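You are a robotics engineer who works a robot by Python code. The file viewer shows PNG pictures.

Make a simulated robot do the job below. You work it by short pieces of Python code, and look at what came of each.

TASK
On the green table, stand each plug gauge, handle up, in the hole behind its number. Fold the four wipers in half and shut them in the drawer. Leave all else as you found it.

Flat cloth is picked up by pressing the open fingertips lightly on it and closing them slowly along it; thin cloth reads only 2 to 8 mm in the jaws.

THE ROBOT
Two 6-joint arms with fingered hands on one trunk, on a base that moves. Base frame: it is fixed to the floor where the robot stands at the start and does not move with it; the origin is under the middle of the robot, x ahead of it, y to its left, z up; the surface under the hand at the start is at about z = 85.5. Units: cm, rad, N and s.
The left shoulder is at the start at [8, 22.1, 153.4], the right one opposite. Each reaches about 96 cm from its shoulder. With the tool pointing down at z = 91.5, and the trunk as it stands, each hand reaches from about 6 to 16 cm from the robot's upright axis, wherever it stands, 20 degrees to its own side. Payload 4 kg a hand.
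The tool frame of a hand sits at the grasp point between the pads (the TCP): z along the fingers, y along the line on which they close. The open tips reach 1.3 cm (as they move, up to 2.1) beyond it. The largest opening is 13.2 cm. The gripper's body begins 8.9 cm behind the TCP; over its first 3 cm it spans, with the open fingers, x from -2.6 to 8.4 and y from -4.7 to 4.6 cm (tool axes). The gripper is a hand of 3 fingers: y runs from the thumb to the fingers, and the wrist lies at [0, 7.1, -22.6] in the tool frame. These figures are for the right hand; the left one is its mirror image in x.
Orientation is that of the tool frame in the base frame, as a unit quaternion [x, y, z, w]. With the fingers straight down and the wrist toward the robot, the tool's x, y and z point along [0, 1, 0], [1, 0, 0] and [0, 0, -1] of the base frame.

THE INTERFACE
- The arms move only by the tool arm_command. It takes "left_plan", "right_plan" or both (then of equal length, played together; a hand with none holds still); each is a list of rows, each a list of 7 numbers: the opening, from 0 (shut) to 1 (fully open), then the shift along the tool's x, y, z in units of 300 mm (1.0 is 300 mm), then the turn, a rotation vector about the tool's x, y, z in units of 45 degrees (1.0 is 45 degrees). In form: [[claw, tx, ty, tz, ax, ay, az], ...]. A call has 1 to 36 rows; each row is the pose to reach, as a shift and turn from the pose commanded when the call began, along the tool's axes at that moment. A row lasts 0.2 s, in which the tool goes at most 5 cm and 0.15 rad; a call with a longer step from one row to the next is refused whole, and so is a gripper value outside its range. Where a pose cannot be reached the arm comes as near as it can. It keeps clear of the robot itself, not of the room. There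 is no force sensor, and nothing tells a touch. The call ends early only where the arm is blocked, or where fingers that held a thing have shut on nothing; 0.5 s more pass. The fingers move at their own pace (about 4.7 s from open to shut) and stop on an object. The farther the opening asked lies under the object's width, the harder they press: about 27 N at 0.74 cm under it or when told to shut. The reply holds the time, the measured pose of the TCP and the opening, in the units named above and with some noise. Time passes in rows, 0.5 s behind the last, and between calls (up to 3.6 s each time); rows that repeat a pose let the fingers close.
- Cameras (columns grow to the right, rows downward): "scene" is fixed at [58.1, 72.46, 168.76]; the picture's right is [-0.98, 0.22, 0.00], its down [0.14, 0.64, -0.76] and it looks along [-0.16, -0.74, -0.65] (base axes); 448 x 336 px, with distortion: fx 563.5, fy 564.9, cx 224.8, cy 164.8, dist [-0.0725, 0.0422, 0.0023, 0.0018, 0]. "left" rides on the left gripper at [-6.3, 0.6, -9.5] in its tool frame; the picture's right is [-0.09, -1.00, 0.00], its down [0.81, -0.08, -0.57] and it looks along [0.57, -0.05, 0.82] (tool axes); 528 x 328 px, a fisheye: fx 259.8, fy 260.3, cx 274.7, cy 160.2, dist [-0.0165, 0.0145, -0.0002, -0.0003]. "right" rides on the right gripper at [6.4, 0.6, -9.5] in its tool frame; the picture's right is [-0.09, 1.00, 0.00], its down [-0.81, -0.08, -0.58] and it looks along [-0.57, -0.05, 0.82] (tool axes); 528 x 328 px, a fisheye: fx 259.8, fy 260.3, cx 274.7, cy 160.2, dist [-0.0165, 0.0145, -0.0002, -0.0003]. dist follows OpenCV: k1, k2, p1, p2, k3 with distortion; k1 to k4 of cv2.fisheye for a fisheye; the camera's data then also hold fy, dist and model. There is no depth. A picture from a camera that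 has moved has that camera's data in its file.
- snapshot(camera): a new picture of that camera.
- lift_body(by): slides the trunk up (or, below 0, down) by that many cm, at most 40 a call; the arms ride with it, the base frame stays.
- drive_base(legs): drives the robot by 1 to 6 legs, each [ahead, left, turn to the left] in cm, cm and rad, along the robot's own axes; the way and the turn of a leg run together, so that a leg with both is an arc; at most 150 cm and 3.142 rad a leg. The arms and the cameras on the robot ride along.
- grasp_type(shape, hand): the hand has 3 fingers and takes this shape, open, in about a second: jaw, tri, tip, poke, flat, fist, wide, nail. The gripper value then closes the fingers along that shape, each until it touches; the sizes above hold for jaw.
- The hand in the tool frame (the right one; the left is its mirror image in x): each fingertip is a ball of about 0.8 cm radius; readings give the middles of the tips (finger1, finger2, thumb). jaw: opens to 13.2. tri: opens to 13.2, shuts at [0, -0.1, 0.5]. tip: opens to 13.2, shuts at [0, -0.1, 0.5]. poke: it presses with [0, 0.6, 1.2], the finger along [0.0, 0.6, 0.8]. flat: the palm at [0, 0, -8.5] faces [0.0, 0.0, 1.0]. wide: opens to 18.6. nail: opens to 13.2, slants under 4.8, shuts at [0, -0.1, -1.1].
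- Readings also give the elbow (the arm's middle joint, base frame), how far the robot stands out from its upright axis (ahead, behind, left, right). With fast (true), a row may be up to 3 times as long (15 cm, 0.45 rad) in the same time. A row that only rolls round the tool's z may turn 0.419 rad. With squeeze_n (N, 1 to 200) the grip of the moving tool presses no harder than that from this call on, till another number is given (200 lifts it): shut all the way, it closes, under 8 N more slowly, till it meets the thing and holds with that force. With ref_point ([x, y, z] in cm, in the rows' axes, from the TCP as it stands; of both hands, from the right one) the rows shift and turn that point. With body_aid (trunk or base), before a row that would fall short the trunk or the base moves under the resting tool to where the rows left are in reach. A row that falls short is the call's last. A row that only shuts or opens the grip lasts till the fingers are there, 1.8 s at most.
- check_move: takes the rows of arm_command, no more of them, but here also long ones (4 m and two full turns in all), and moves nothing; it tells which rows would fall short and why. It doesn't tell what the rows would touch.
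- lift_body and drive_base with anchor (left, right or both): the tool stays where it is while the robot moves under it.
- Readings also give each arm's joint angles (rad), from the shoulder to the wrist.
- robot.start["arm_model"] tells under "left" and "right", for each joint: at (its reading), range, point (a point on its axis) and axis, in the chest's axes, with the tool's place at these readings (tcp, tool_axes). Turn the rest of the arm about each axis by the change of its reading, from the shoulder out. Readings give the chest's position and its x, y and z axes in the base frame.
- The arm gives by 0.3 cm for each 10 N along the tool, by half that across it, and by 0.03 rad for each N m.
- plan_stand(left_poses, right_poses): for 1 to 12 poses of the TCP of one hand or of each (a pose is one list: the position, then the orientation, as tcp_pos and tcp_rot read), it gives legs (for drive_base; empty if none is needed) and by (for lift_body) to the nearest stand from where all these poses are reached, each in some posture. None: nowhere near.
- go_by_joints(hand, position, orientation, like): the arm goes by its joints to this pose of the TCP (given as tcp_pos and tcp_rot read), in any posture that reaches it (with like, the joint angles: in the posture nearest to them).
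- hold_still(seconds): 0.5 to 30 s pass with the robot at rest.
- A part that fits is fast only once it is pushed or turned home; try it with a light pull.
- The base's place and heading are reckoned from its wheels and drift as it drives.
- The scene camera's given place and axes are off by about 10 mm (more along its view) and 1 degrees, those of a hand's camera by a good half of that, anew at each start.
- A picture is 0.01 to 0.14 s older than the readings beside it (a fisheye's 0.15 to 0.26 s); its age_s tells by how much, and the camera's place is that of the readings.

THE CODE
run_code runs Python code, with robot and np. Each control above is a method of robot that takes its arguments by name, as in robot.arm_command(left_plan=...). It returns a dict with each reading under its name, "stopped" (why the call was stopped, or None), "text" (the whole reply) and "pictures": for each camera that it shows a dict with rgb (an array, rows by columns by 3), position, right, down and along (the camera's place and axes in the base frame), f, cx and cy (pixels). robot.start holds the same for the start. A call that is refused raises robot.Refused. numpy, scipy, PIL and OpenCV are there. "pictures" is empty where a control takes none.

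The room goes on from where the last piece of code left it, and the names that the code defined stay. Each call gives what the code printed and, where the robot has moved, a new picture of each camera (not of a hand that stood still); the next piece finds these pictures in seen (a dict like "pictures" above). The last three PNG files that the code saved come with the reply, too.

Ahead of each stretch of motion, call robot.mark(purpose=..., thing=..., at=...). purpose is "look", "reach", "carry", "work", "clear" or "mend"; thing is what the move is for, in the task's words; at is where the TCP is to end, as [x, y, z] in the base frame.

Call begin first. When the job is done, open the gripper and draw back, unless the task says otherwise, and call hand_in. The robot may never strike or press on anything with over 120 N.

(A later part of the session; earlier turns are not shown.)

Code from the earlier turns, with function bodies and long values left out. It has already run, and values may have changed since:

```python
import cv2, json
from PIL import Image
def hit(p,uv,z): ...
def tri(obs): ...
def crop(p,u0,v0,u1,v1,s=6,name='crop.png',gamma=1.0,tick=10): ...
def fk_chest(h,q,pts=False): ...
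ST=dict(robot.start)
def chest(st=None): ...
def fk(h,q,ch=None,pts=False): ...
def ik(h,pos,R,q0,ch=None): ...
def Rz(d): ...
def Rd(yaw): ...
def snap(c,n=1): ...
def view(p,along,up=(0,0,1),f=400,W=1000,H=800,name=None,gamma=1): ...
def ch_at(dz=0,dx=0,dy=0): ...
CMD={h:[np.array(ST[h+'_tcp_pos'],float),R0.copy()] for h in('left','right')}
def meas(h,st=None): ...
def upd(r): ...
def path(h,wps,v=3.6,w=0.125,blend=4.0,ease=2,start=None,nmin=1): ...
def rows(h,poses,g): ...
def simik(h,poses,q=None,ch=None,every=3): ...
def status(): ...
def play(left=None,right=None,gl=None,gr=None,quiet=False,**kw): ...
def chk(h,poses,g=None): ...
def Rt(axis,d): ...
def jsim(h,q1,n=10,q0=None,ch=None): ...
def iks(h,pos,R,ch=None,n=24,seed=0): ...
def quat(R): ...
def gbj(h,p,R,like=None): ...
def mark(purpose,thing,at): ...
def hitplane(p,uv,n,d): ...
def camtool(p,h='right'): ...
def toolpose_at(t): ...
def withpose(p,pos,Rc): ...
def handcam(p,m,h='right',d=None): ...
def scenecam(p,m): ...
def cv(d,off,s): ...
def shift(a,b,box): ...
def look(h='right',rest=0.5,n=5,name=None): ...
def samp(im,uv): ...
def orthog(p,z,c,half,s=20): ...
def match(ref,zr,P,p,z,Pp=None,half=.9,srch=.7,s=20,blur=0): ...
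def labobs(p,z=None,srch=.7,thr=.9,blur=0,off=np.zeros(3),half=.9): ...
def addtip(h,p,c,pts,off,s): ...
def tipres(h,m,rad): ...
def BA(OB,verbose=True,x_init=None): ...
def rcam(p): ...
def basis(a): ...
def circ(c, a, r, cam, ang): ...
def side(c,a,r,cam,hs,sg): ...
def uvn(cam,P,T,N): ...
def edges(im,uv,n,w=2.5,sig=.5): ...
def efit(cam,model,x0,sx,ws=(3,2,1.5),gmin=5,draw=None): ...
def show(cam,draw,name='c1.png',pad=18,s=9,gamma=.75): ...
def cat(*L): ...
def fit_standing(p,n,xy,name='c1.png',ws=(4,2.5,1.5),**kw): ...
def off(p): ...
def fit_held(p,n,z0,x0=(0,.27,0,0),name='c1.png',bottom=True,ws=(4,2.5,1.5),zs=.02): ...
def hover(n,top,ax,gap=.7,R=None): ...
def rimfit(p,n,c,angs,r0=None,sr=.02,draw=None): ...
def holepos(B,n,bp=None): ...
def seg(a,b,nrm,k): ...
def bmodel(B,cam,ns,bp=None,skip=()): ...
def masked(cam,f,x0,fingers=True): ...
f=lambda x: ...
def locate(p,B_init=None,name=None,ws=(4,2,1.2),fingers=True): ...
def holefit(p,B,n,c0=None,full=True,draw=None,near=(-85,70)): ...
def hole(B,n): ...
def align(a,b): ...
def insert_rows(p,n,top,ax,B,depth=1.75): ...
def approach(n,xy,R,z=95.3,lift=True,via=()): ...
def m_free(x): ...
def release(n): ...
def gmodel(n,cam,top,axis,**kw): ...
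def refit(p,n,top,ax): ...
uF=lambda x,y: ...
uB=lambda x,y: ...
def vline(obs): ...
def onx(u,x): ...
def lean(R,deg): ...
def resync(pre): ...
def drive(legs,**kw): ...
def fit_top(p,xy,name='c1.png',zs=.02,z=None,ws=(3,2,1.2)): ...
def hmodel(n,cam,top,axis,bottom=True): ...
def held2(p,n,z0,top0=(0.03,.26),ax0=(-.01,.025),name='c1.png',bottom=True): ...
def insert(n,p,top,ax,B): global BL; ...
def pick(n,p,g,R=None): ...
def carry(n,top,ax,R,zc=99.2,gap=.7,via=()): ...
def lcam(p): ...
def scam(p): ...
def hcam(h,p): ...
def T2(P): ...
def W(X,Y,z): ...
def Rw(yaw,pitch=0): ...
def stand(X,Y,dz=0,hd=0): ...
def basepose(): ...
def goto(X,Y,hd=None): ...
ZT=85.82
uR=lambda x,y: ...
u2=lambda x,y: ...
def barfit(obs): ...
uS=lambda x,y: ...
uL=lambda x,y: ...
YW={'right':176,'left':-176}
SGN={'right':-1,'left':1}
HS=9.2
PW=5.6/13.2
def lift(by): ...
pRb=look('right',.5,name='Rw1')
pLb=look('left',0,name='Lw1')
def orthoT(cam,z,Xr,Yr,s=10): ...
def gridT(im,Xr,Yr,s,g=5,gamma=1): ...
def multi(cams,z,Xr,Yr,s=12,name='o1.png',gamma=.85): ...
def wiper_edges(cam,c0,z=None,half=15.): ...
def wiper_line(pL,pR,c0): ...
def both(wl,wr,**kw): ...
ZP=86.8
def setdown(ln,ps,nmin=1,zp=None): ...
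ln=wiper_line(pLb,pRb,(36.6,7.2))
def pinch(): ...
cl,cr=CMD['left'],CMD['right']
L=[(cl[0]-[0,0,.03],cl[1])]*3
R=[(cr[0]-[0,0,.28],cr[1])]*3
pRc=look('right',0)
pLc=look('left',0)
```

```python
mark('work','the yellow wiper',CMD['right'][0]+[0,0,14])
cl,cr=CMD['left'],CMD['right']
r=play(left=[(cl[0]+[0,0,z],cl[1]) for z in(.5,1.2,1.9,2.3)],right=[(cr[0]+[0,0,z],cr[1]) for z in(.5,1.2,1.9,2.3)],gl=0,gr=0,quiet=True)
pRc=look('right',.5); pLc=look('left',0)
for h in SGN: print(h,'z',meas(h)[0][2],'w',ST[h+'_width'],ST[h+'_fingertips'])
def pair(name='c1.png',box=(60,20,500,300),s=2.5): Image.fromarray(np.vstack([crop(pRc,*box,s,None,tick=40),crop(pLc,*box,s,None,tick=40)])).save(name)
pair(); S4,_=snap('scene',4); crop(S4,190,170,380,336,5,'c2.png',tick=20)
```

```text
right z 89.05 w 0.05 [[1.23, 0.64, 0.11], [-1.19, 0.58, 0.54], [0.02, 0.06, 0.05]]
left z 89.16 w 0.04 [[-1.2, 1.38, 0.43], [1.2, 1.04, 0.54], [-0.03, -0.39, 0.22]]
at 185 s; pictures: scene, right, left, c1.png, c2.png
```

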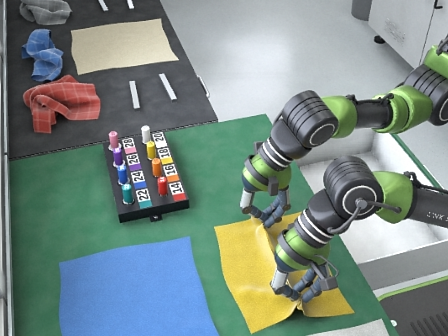

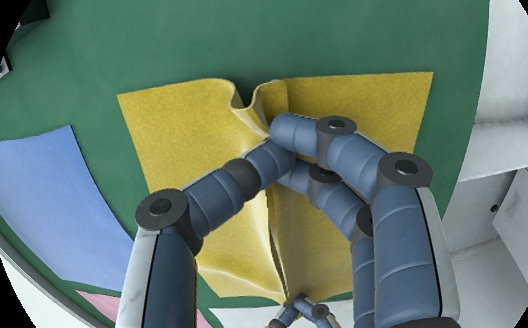

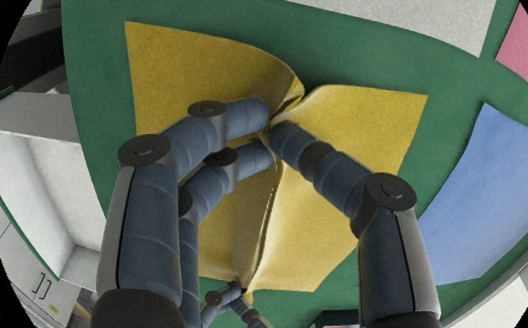

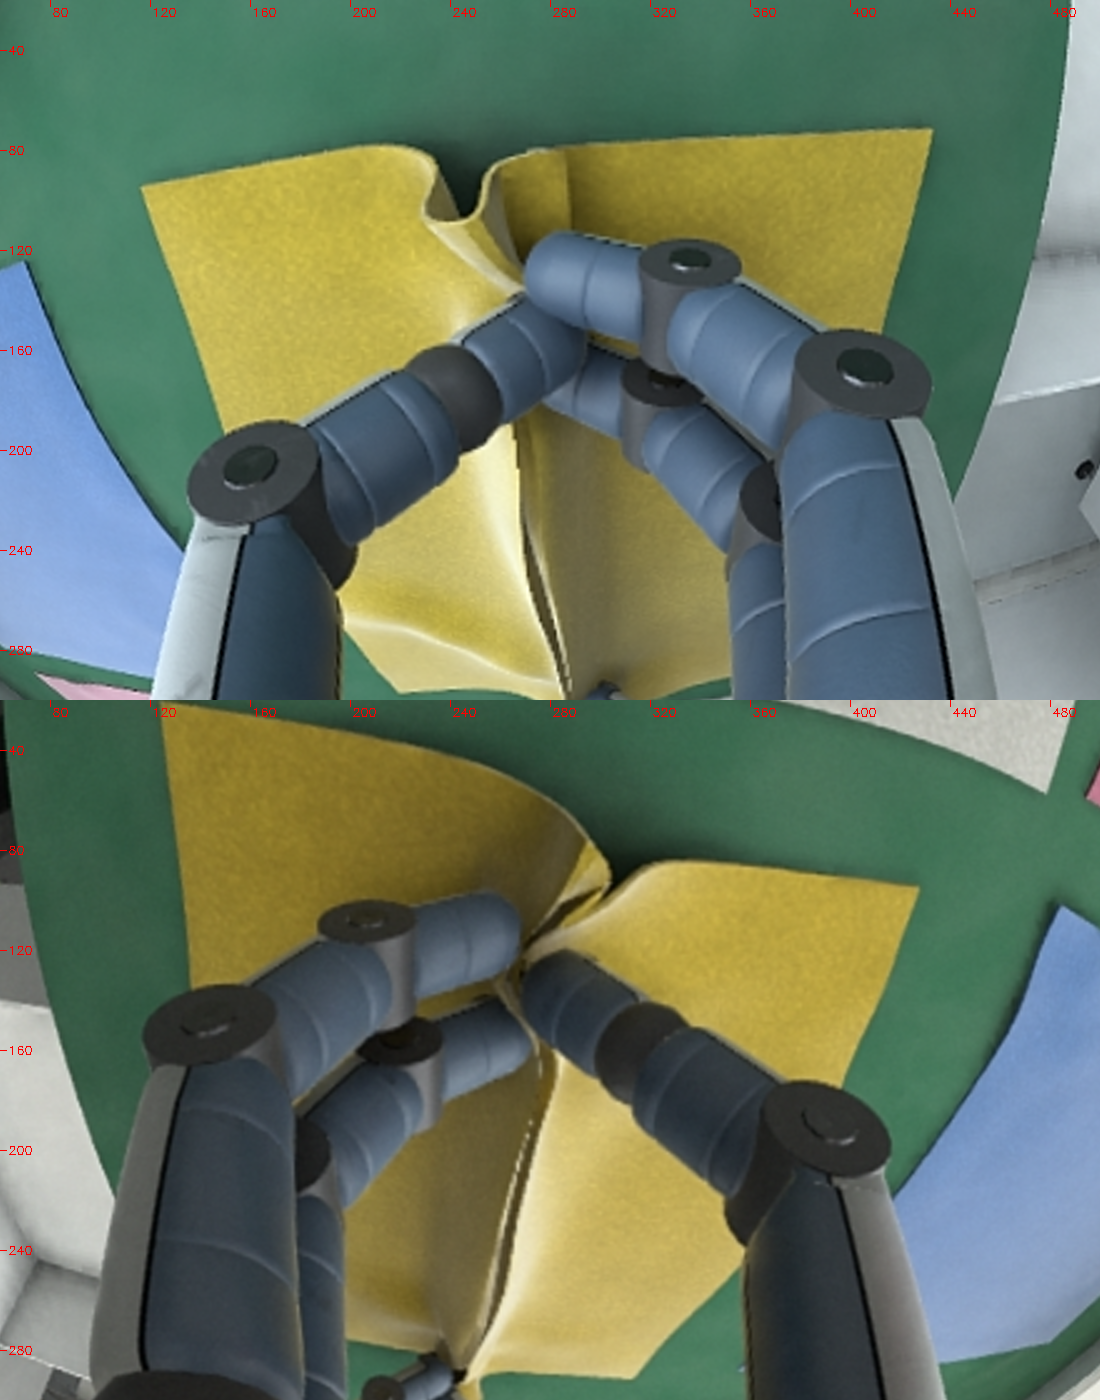

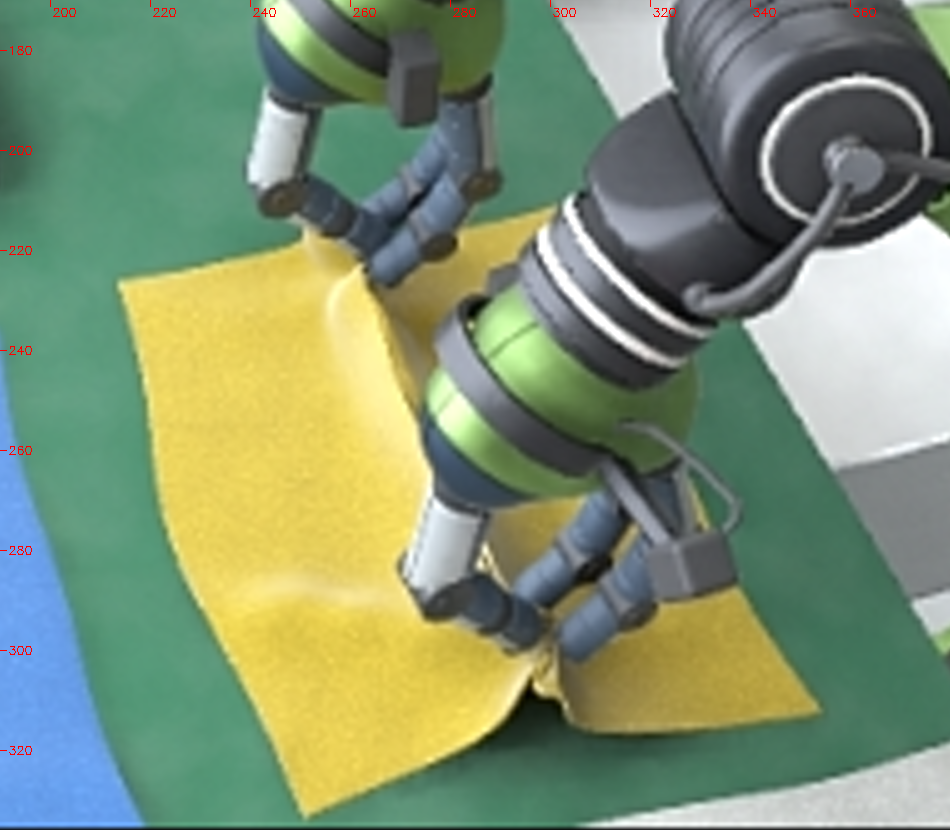

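```python
cl,cr=CMD['left'],CMD['right']
L,R=both([(np.r_[cl[0][:2],100.],cl[1])],[(np.r_[cr[0][:2],100.],cr[1])],v=1.3,ease=2)
r=play(left=L,right=R,gl=0,gr=0,quiet=True)
pRc=look('right',.5); pLc=look('left',0)
for h in SGN: print(h,'z',meas(h)[0][2],'w',ST[h+'_width'],ST[h+'_fingertips'])
pair(box=(60,0,500,328),s=2.2); S4,_=snap('scene',4); crop(S4,190,130,390,336,5,'c2.png',tick=20)
```

```text
right z 99.91 w 0.04 [[1.23, 0.64, 0.11], [-1.22, 0.52, 0.52], [0.02, 0.06, 0.05]]
left z 100.03 w 0.04 [[-1.2, 1.38, 0.43], [1.2, 1.04, 0.54], [-0.03, -0.39, 0.22]]
at 189 s; pictures: scene, right, left, c1.png, c2.png
```

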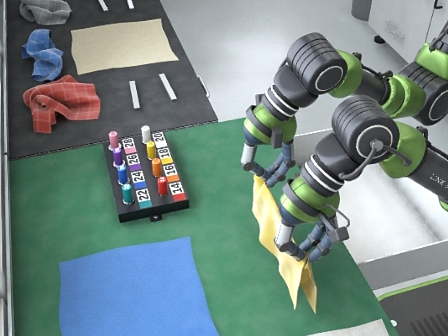

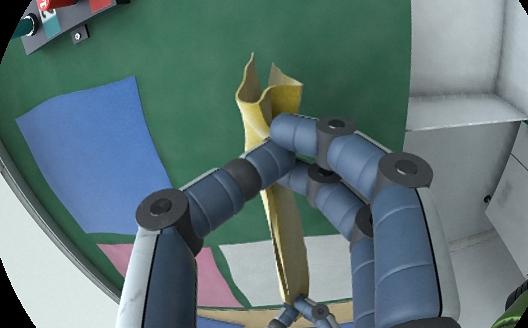

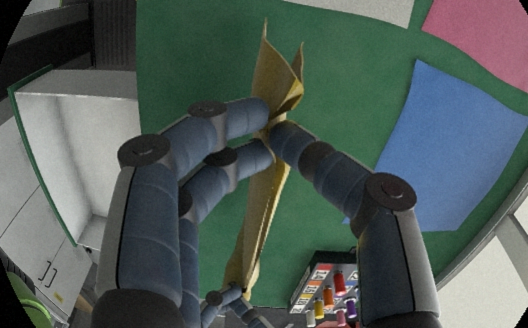

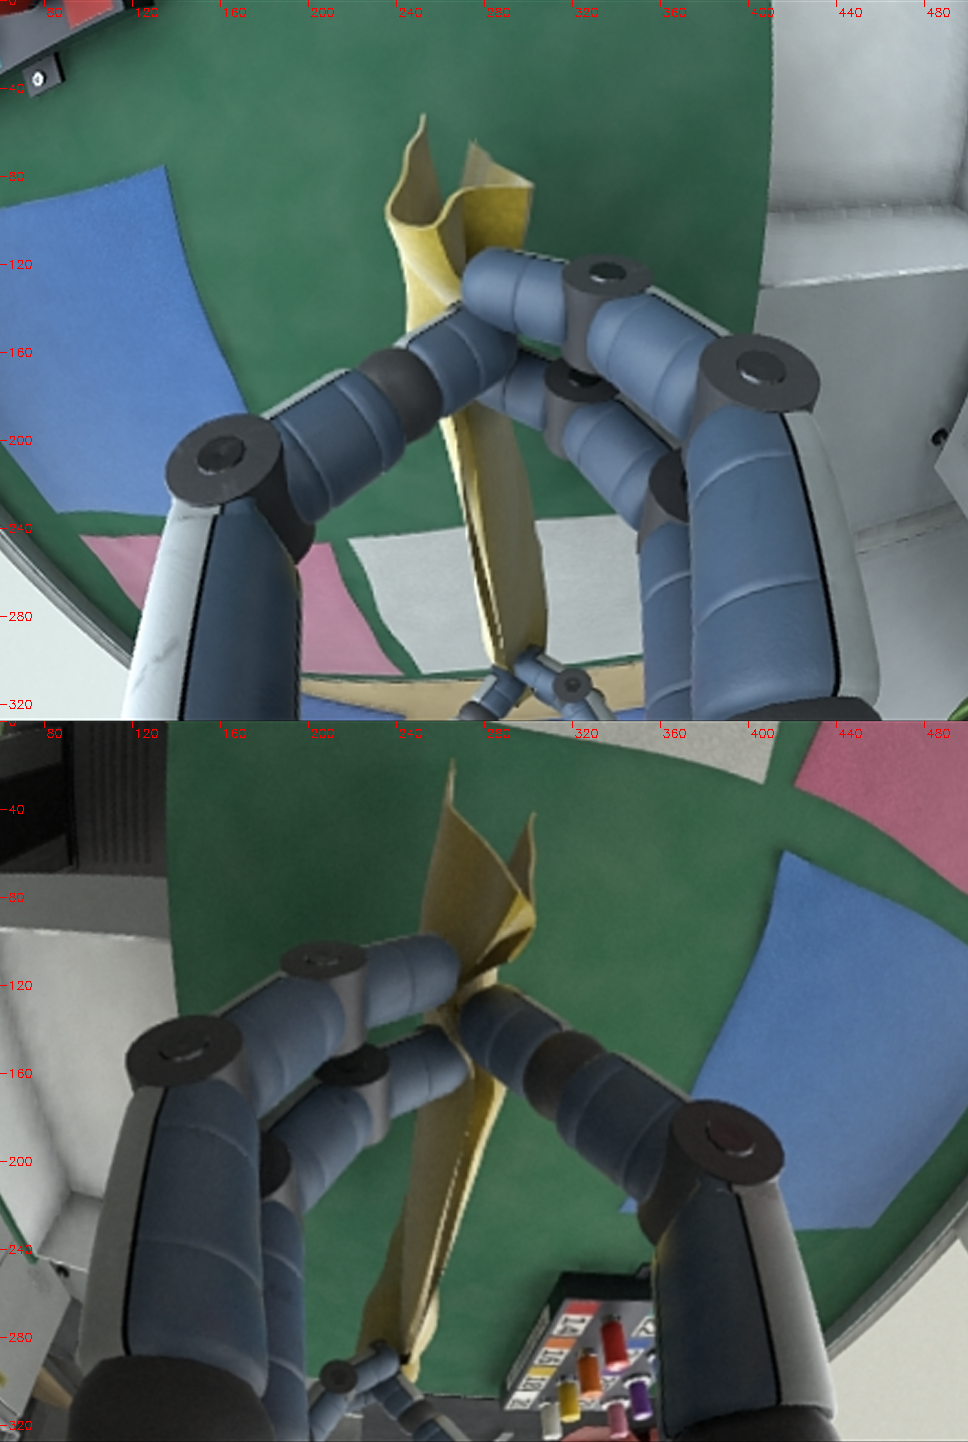

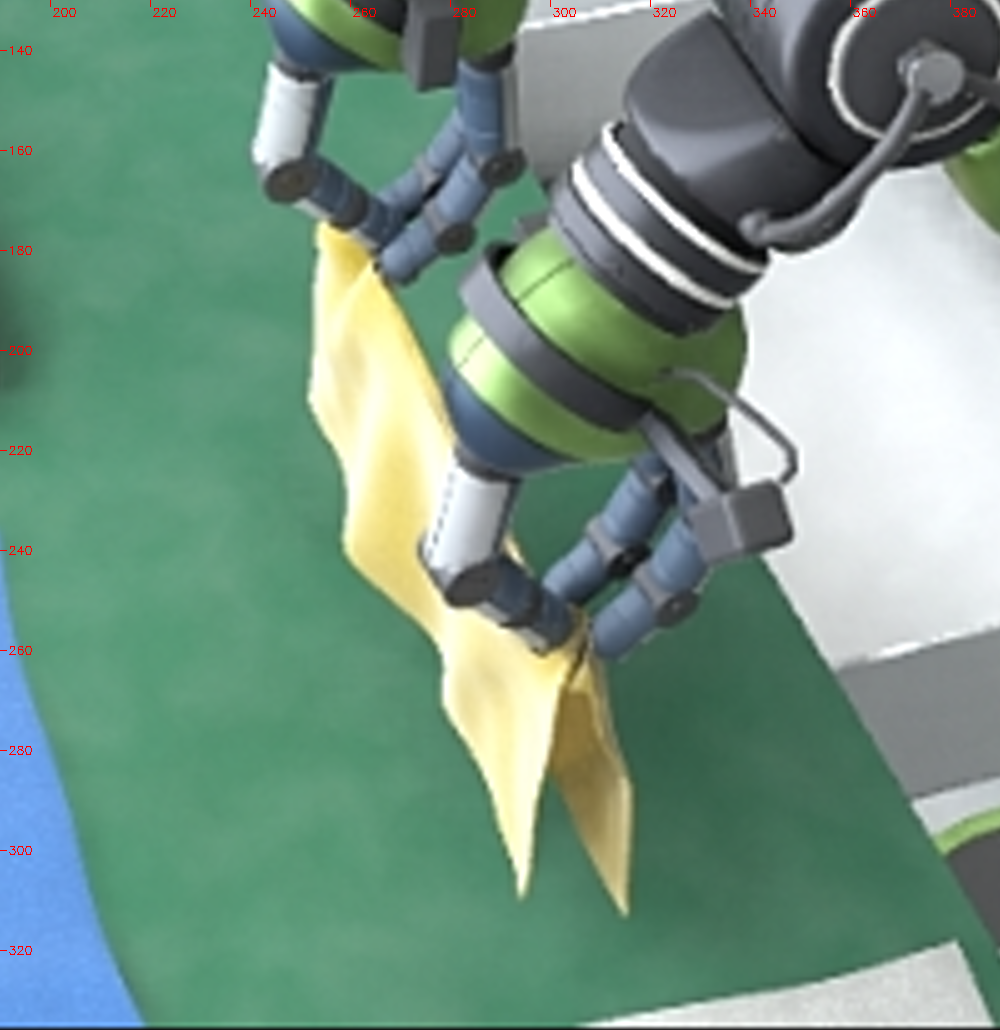

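```python
cS=scam(S4); cl_=lcam(pLc); cr_=rcam(pRc)
for a,b in(((294.6,309.5),(302.5,42)),((315.2,313),(265.5,18))):
    X,e=tri([(cS,a),(cl_,b)]); print(T2(X),e)
print('right corners by height',[T2(hit(cr_,[(252.5,52),(274,64)],z)).tolist() for z in(88.5,89.5)])
print([T2(meas(h)[0]) for h in SGN])
YD=-11.2
def laypath(x0,zf,hang=11.,lean=14,xe=None):
    # (X,z,pitch) of the TCP: edges touch, a short drag, then down to the floor
    zt=zf+hang; xe=x0-14.2 if xe is None else xe
    return [(x0,zt+2.5,4),(x0-.8,zt-.8,6),(x0-4.5,zt-3.2,9),(x0-9.5,zf+4.6,lean),(xe,zf+2.5,lean)]
ch=stand(-32,YD,-14)
for h,q in(('right',[-.3,0,0,1.8,-.3,-1.2,-2.7]),):
    for x,z,pt in [(27.6,100,0)]+laypath(17.8,71.8):
        q,e=ik(h,W(x,YD-HS,z),Rw(YW[h],pt),q,ch); J=fk(h,q,ch,True)[2]; print(x,z,q,round(e,2),T2(J[3]),T2(J[5]))
```

```text
[38.46 19.62 89.89] [array([-1.2, -0.7]), array([-1.6, -2.4])]
[35.31 20.94 89.28] [array([-1.4, -0.4]), array([-2.2, -2.1])]
right corners by height [[[37.68, -4.48, 88.5], [36.11, -3.18, 88.5]], [[37.56, -4.66, 89.5], [36.07, -3.43, 89.5]]]
[array([36.23, -1.88, 99.91]), array([ 37.12,  16.34, 100.03])]
27.6 100 [-0.29  0.36  0.    1.83 -0.23 -1.52 -2.85] 0.0 [ -8.28 -28.45 105.83] [ 20.55 -19.91 122.56]
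17.8 85.3 [-0.38 -0.05  0.    1.88 -0.33 -1.14 -2.66] 0.0 [-22.4  -32.42 101.9 ] [  9.19 -19.91 107.31]
17.0 82.0 [-0.39 -0.09  0.    1.83 -0.38 -1.02 -2.6 ] 0.0 [-24.1  -33.09 101.84] [  7.63 -19.91 103.7 ]
13.3 79.6 [-0.46 -0.21  0.    1.85 -0.48 -0.92 -2.46] 0.0 [-28.08 -35.02 102.05] [  2.8  -19.91 100.78]
8.3 76.39999999999999 [-0.58 -0.36  0.    1.85 -0.73 -0.8  -2.16] 0.0 [-32.3  -38.39 103.02] [ -4.   -19.91  96.59]
3.6000000000000014 74.3 [-0.7  -0.44  0.    1.84 -0.85 -0.83 -1.95] 0.0 [-33.91 -41.32 103.95] [ -8.7  -19.91  94.49]
at 189 s; pictures: none, as the robot has not moved
```

```python
mark('carry','the yellow wiper',W(4,YD-HS,74.3))
r=goto(-32,YD+.7)
pRd=look('right',.5,name='Rw2'); pLd=look('left',0,name='Lw2')
print([T2(meas(h)[0]) for h in SGN])
multi([lcam(pLd),rcam(pRd)],71.7,(-12,26),(-38,16),13,'o1.png',gamma=1.2)
multi([lcam(pLd),rcam(pRd)],82.2,(-12,26),(-38,16),13,'o2.png',gamma=1.2)
```

```text
leg [ -8.12 -18.27] 0.058889548338705744
left [ 29.17   0.79 100.  ] dcmd [ 0.04 -0.09  0.03] rot [0.16 0.01 0.08] w 0.04 q [-0.297, 0.387, 0.0, 1.792, -0.236, -1.515, -2.841]
right [ 30.04 -17.42  99.89] dcmd [ 0.    0.05 -0.09] rot [0.08 0.08 0.29] w 0.04 q [-0.279, 0.361, 0.0, 1.831, -0.216, -1.524, -2.862]
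t 191.7 chest [-30.56, -13.51, 139.53] base [-31.28, -13.15, 0.095] out [66.0, 29.0, 31.0, 31.0]
[array([ 28.23, -20.21,  99.89]), array([ 29.08,  -2.  , 100.01])]
at 193 s; pictures: scene, right, left, o1.png, o2.png
```

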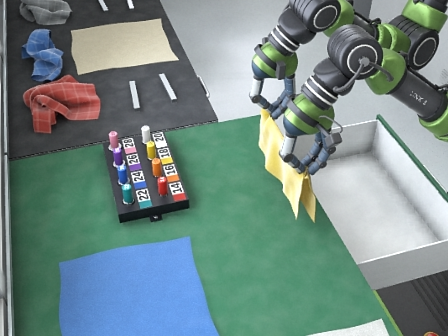

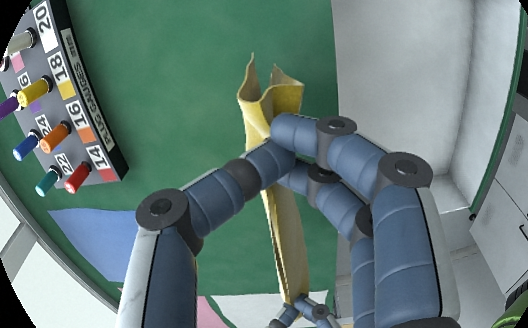

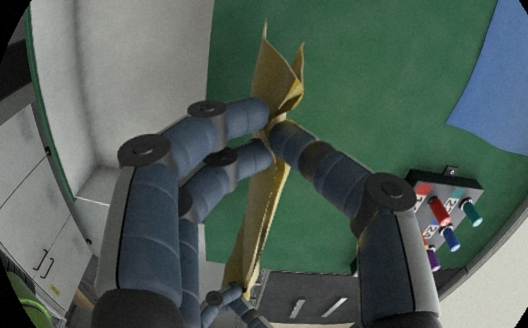

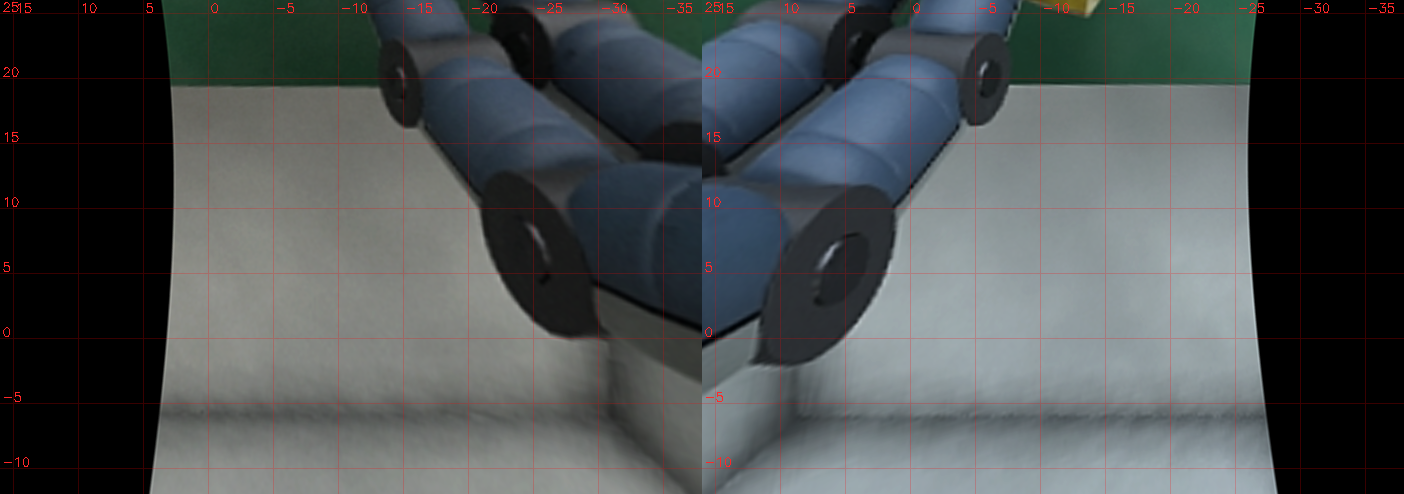

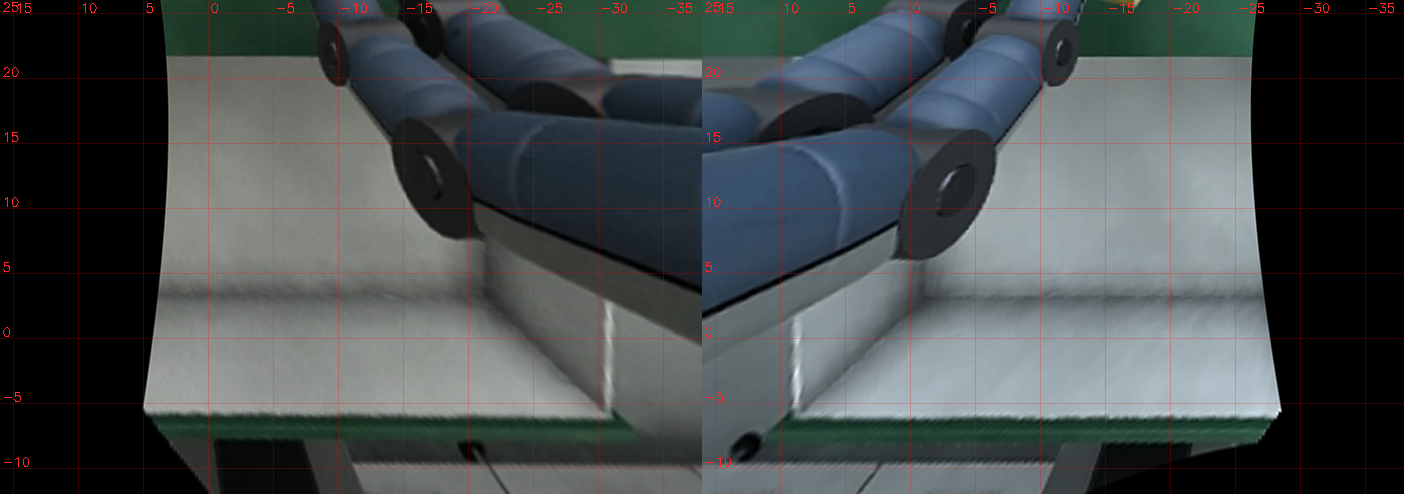

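```python
def lay(zf,x0=16.6,xe=4.2,hang=10.4,lean=14,yd=None,dx=0.):
    yd=YD+.2 if yd is None else yd; zt=zf+hang
    sp=np.linalg.norm((CMD['left'][0]-CMD['right'][0])[:2])/2
    pts=[(x0+3,99.,2),(x0+.3,91.,6),(x0,zt+.3,9),(x0-3.6,zt-1.9,11),(x0-8.6,zf+5.0,lean),(xe,zf+2.7,lean)]
    ws={h:[(W(x+dx,yd+SGN[h]*sp,z),Rw(YW[h],p)) for x,z,p in pts] for h in SGN}
    # quick down to the touch, slow along the floor
    La,Ra_=both(ws['left'][:3],ws['right'][:3],v=2.4,blend=3,ease=2)
    Lb=path('left',ws['left'][3:],v=1.1,blend=2.5,ease=1,start=La[-1],nmin=15); Rb_=path('right',ws['right'][3:],v=1.1,blend=2.5,ease=1,start=Ra_[-1],nmin=15)
    return La+Lb,Ra_+Rb_
L,R=lay(71.7); print(len(L),len(R))
r=robot.check_move(left_plan=rows('left',L,0),right_plan=rows('right',R,0)); print(r['text'])
if 'short' not in r['text']:
    play(left=L,right=R,gl=0,gr=0)
    pRc=look('right',.5); pLc=look('left',0); pair(box=(40,0,500,328),s=2.2); S4,_=snap('scene',4); crop(S4,270,100,448,300,5,'c2.png',tick=20)
```

```text
29 29
every row is in reach
left fingertips at the last pose, as now bent (base frame): [[2.9, -0.6, 73.7], [3.8, -2.9, 73.6], [4.8, -1.5, 74.2]]
right fingertips at the last pose, as now bent (base frame): [[5.4, -21.0, 74.0], [5.6, -18.5, 73.8], [5.9, -19.7, 74.3]]
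left [ 4.32 -1.55 74.5 ] dcmd [-0.03 -0.14  0.1 ] rot [-0.12  0.1   0.14] w 0.02 q [-0.716, -0.424, 0.0, 1.84, -0.852, -0.846, -1.948]
right [  5.98 -19.75  74.4 ] dcmd [-0.11 -0.05  0.  ] rot [ 0.29 -0.02  0.17] w 0.07 q [-0.681, -0.443, 0.0, 1.847, -0.845, -0.806, -1.969]
t 199.0 chest [-30.92, -13.61, 139.53] base [-31.28, -13.15, 0.095] out [40.0, 29.0, 37.0, 38.0]
at 199 s; pictures: scene, right, left, c1.png, c2.png
```

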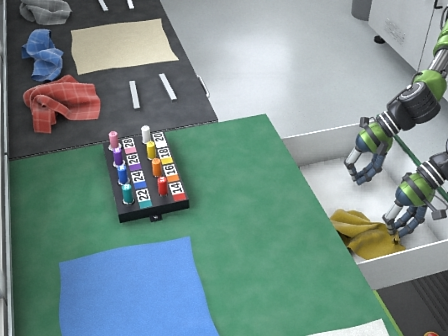

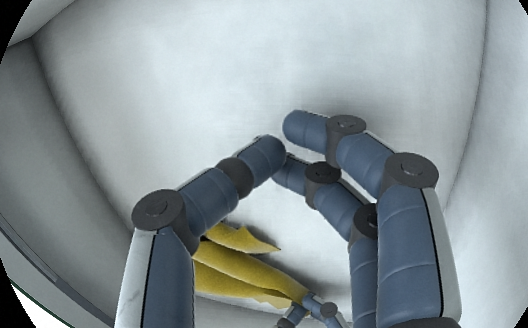

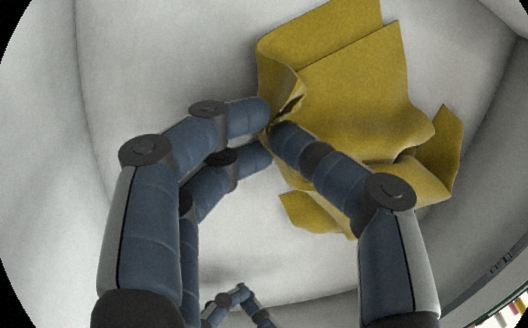

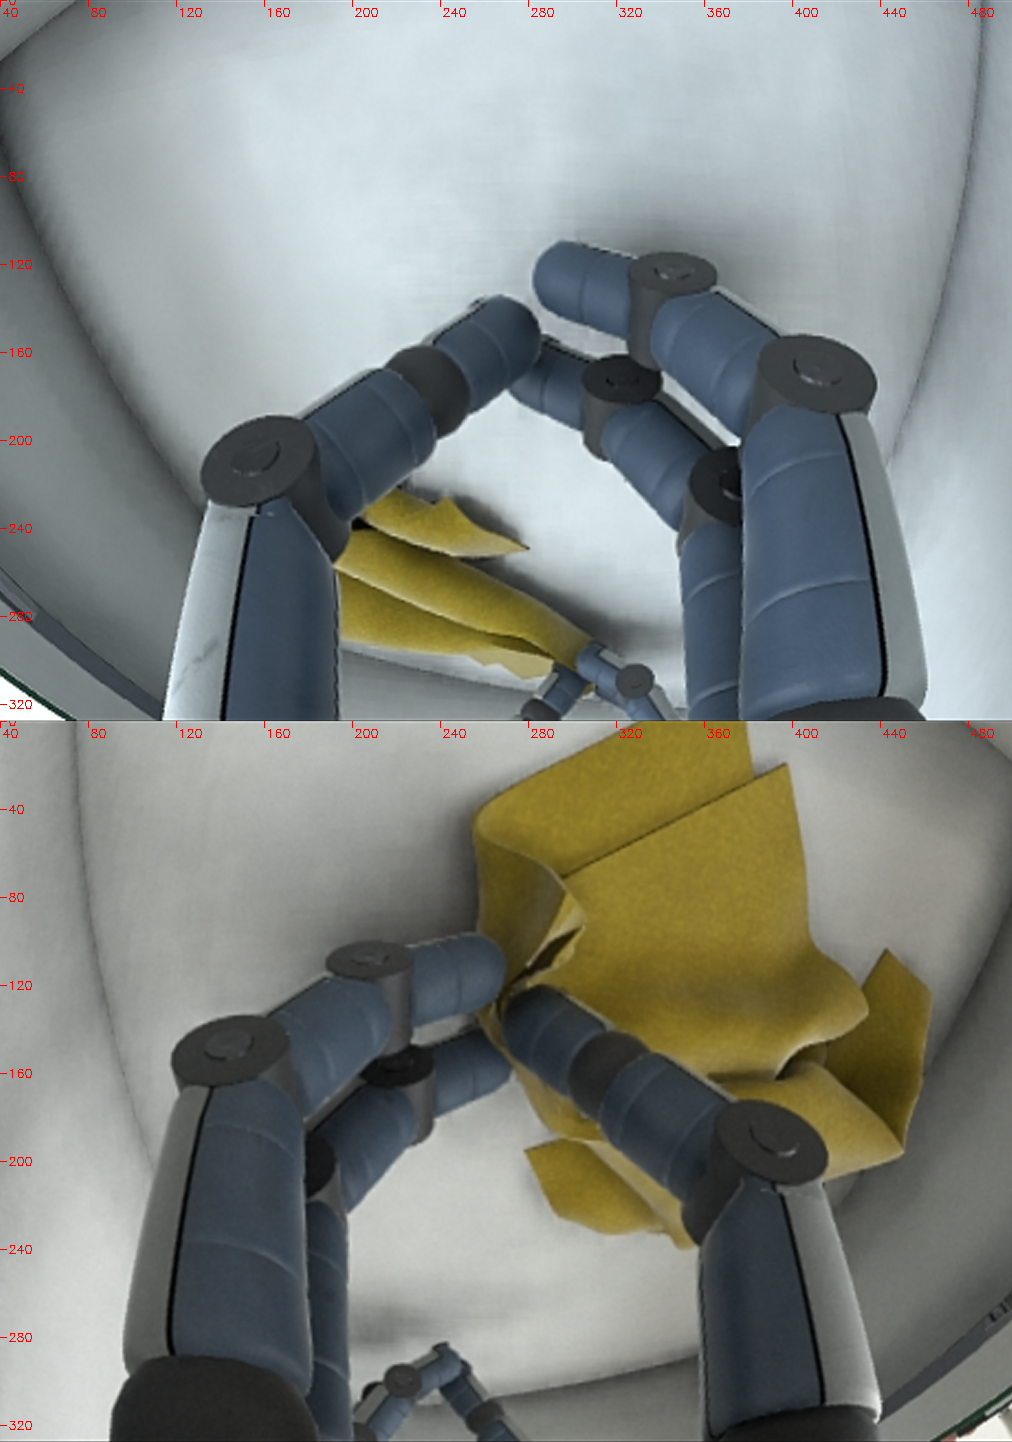

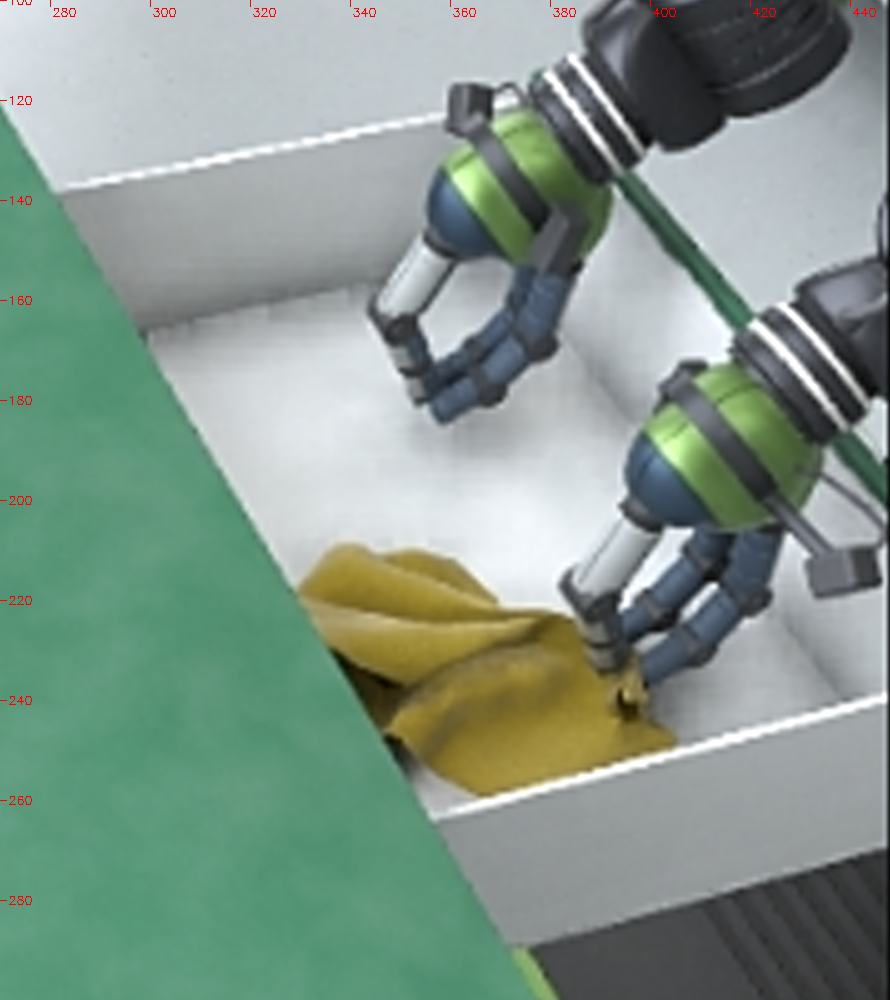

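```python
def gapof(h):
    t=np.array(ST[h+'_fingertips']); return np.linalg.norm(t[:2]-t[2],axis=1).round(2)
print(gapof('left'),gapof('right'))
mark('mend','the yellow wiper',W(10,-8,100))
L,R=both([(W(9,-3.5,86),Rw(-176,8)),(W(10,-8,100),Rw(-176,6))],[(W(6,-21,82),Rw(174,8)),(W(10,-27.5,89),Rw(168,0))],v=1.8,blend=4,ease=2)
r=robot.check_move(left_plan=rows('left',L,0),right_plan=rows('right',R,PW)); print(r['text'])
if 'short' not in r['text']:
    play(left=L,right=R,gl=0,gr=PW)
    pRc=look('right',1.); pLc=look('left',0); pair(box=(40,0,500,328),s=2.2); S4,_=snap('scene',4); crop(S4,270,60,448,280,4.5,'c2.png',tick=20); print(gapof('left'))
```

```text
[1.89 1.79] [1.99 1.31]
every row is in reach
left fingertips at the last pose, as now bent (base frame): [[9.3, -6.2, 99.5], [10.0, -8.5, 99.3], [11.1, -7.1, 99.8]]
right fingertips at the last pose, as now bent (base frame): [[11.1, -27.5, 88.5], [12.3, -25.2, 88.4], [12.8, -26.5, 88.7]]
left [ 10.75  -7.21 100.04] dcmd [ 0.04 -0.19  0.04] rot [ 0.18 -0.23  0.26] w 0.02 q [-0.688, -0.005, 0.0, 2.297, -0.522, -1.632, -2.592]
right [ 12.55 -26.5   88.91] dcmd [ 0.   -0.07 -0.09] rot [0.41 0.06 0.43] w 5.62 q [-0.234, -0.243, 0.0, 2.197, -0.279, -1.312, -2.723]
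t 203.5 chest [-30.8, -13.64, 139.53] base [-31.28, -13.15, 0.095] out [49.0, 29.0, 32.0, 31.0]
[1.89 1.79]
at 206 s; pictures: scene, right, left, c1.png, c2.png
```

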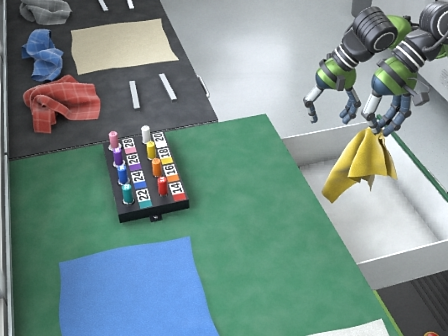

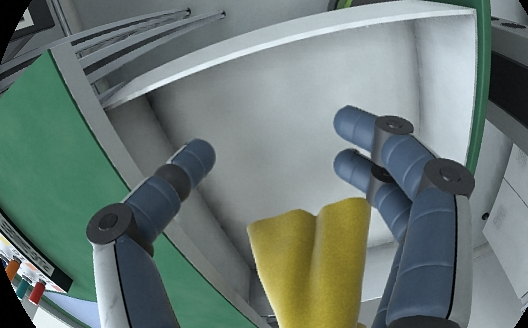

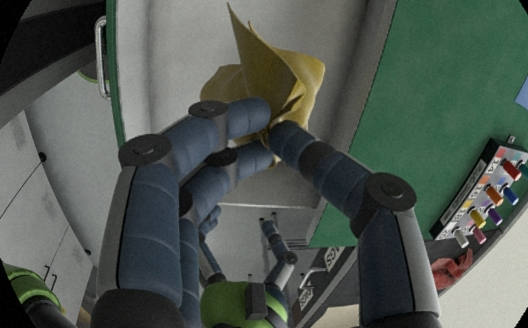

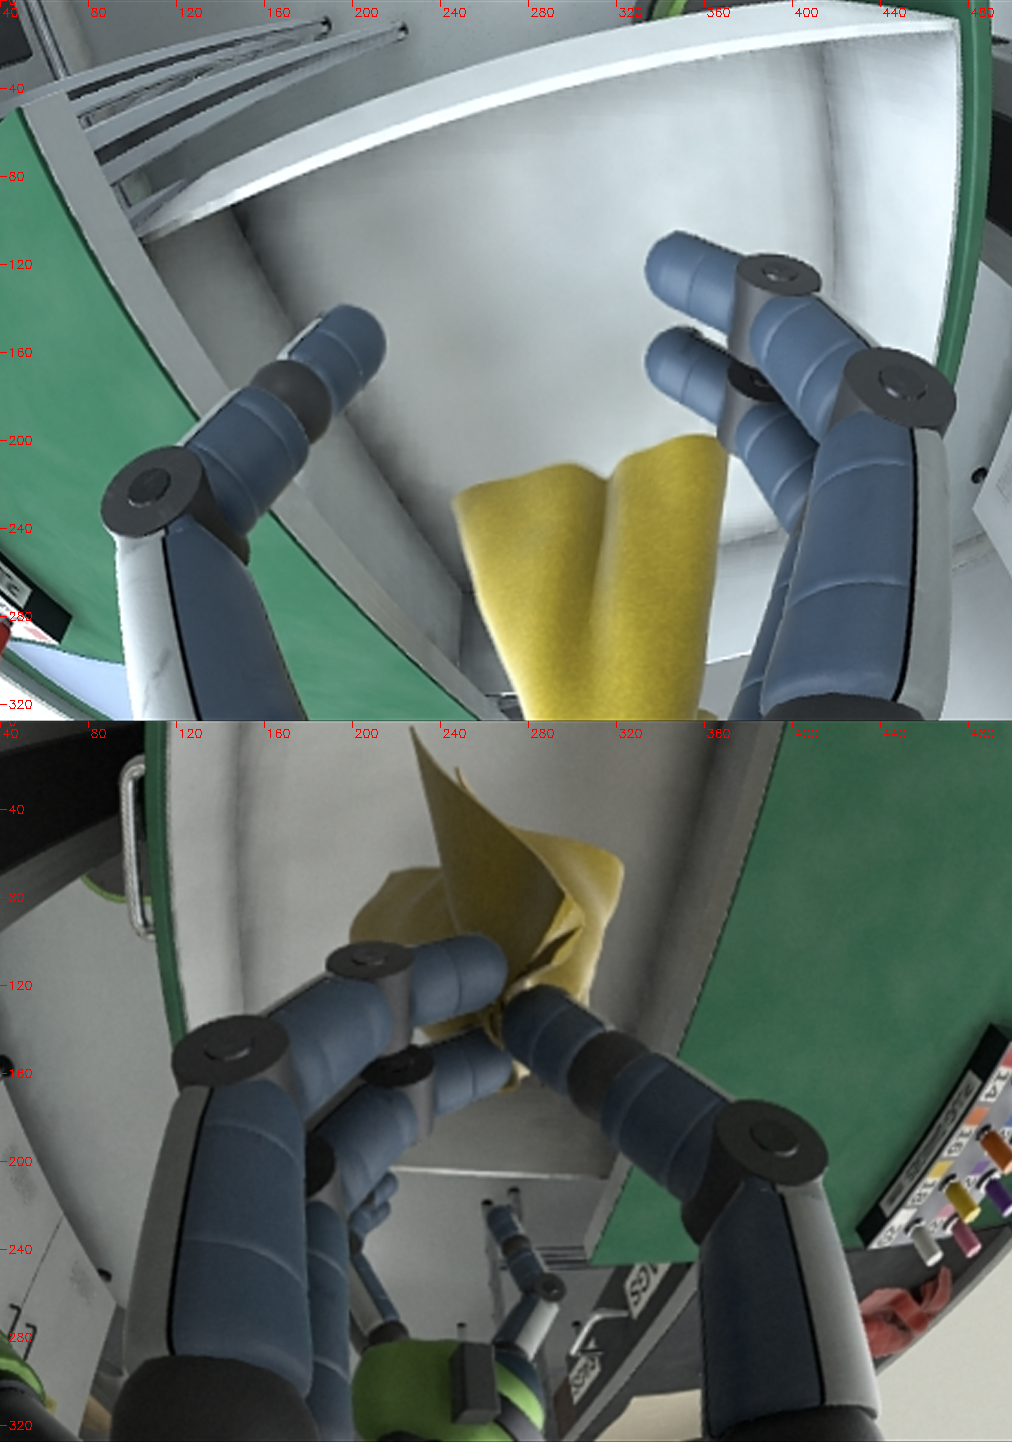

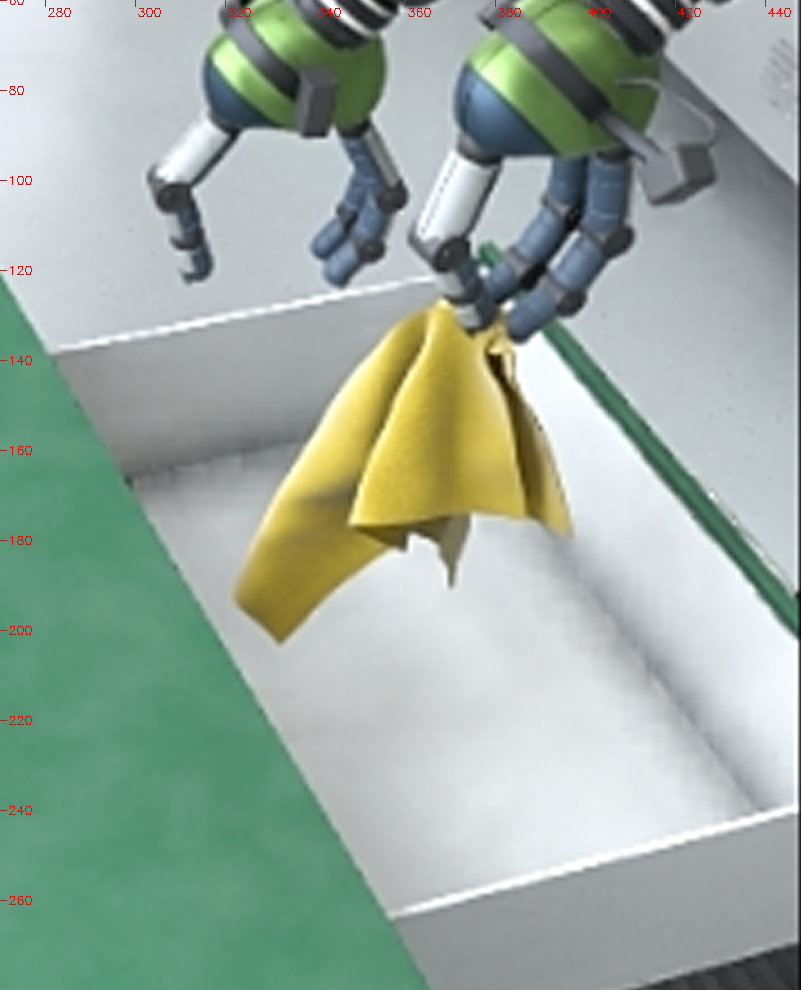

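```python
mark('mend','the yellow wiper',W(8,-1.9,76))
Rl=Rw(-176,4)
L1_,R1_=both([(W(8,-20.5,98),Rl)],[(W(9,-41,92),Rw(148,0))],v=2.4,ease=2)
L2_=path('left',[(W(8,-20.3,93),Rl),(W(8,-15,86),Rl),(W(8,-8,79.5),Rl),(W(8,-1.9,76.2),Rw(-176,0))],v=1.7,blend=4,ease=1.5,start=L1_[-1])
n=len(L2_); R2_=[R1_[-1]]*5+path('right',[(W(8.5,-21.5,84),Rw(176,0))],v=1.7,ease=2,start=R1_[-1],nmin=n-3)
L=L1_+L2_; R=R1_+R2_; L=L+[L[-1]]*(len(R)-len(L)); print(len(L),len(R),min(np.linalg.norm((a[0]-b[0])[:2]) for a,b in zip(L,R)))
r=robot.check_move(left_plan=rows('left',L,0),right_plan=rows('right',R,PW)); print(r['text'])
if 'short' not in r['text']:
    play(left=L,right=R,gl=0,gr=PW)
    pRc=look('right',.5); pLc=look('left',0); pair(box=(40,0,500,328),s=2.2); S4,_=snap('scene',4); crop(S4,270,100,448,280,5,'c2.png',tick=20); print(gapof('left'))
    multi([lcam(pLc),rcam(pRc)],72.2,(-7,24),(-31,10),17,'o1.png',gamma=.9)
```

```text
30 30 19.541711087369556
every row is in reach
left fingertips at the last pose, as now bent (base frame): [[6.7, -0.3, 75.8], [7.4, -2.6, 75.6], [8.5, -1.2, 75.9]]
right fingertips at the last pose, as now bent (base frame): [[6.9, -22.0, 83.5], [6.8, -19.6, 83.5], [14.2, -20.5, 83.6]]
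left [ 8.15 -1.26 76.21] dcmd [ 0.01 -0.12  0.01] rot [-0.07 -0.09  0.24] w 0.02 q [-0.511, -0.251, 0.0, 1.833, -0.433, -1.011, -2.433]
right [ 10.49 -20.66  83.98] dcmd [-0.   -0.06 -0.02] rot [0.16 0.16 0.05] w 5.62 q [-0.424, -0.264, 0.0, 2.068, -0.33, -1.19, -2.623]
t 212.8 chest [-30.85, -13.6, 139.53] base [-31.28, -13.15, 0.095] out [48.0, 29.0, 32.0, 32.0]
[1.89 1.79]
at 213 s; pictures: scene, right, left, c1.png, c2.png, o1.png
```

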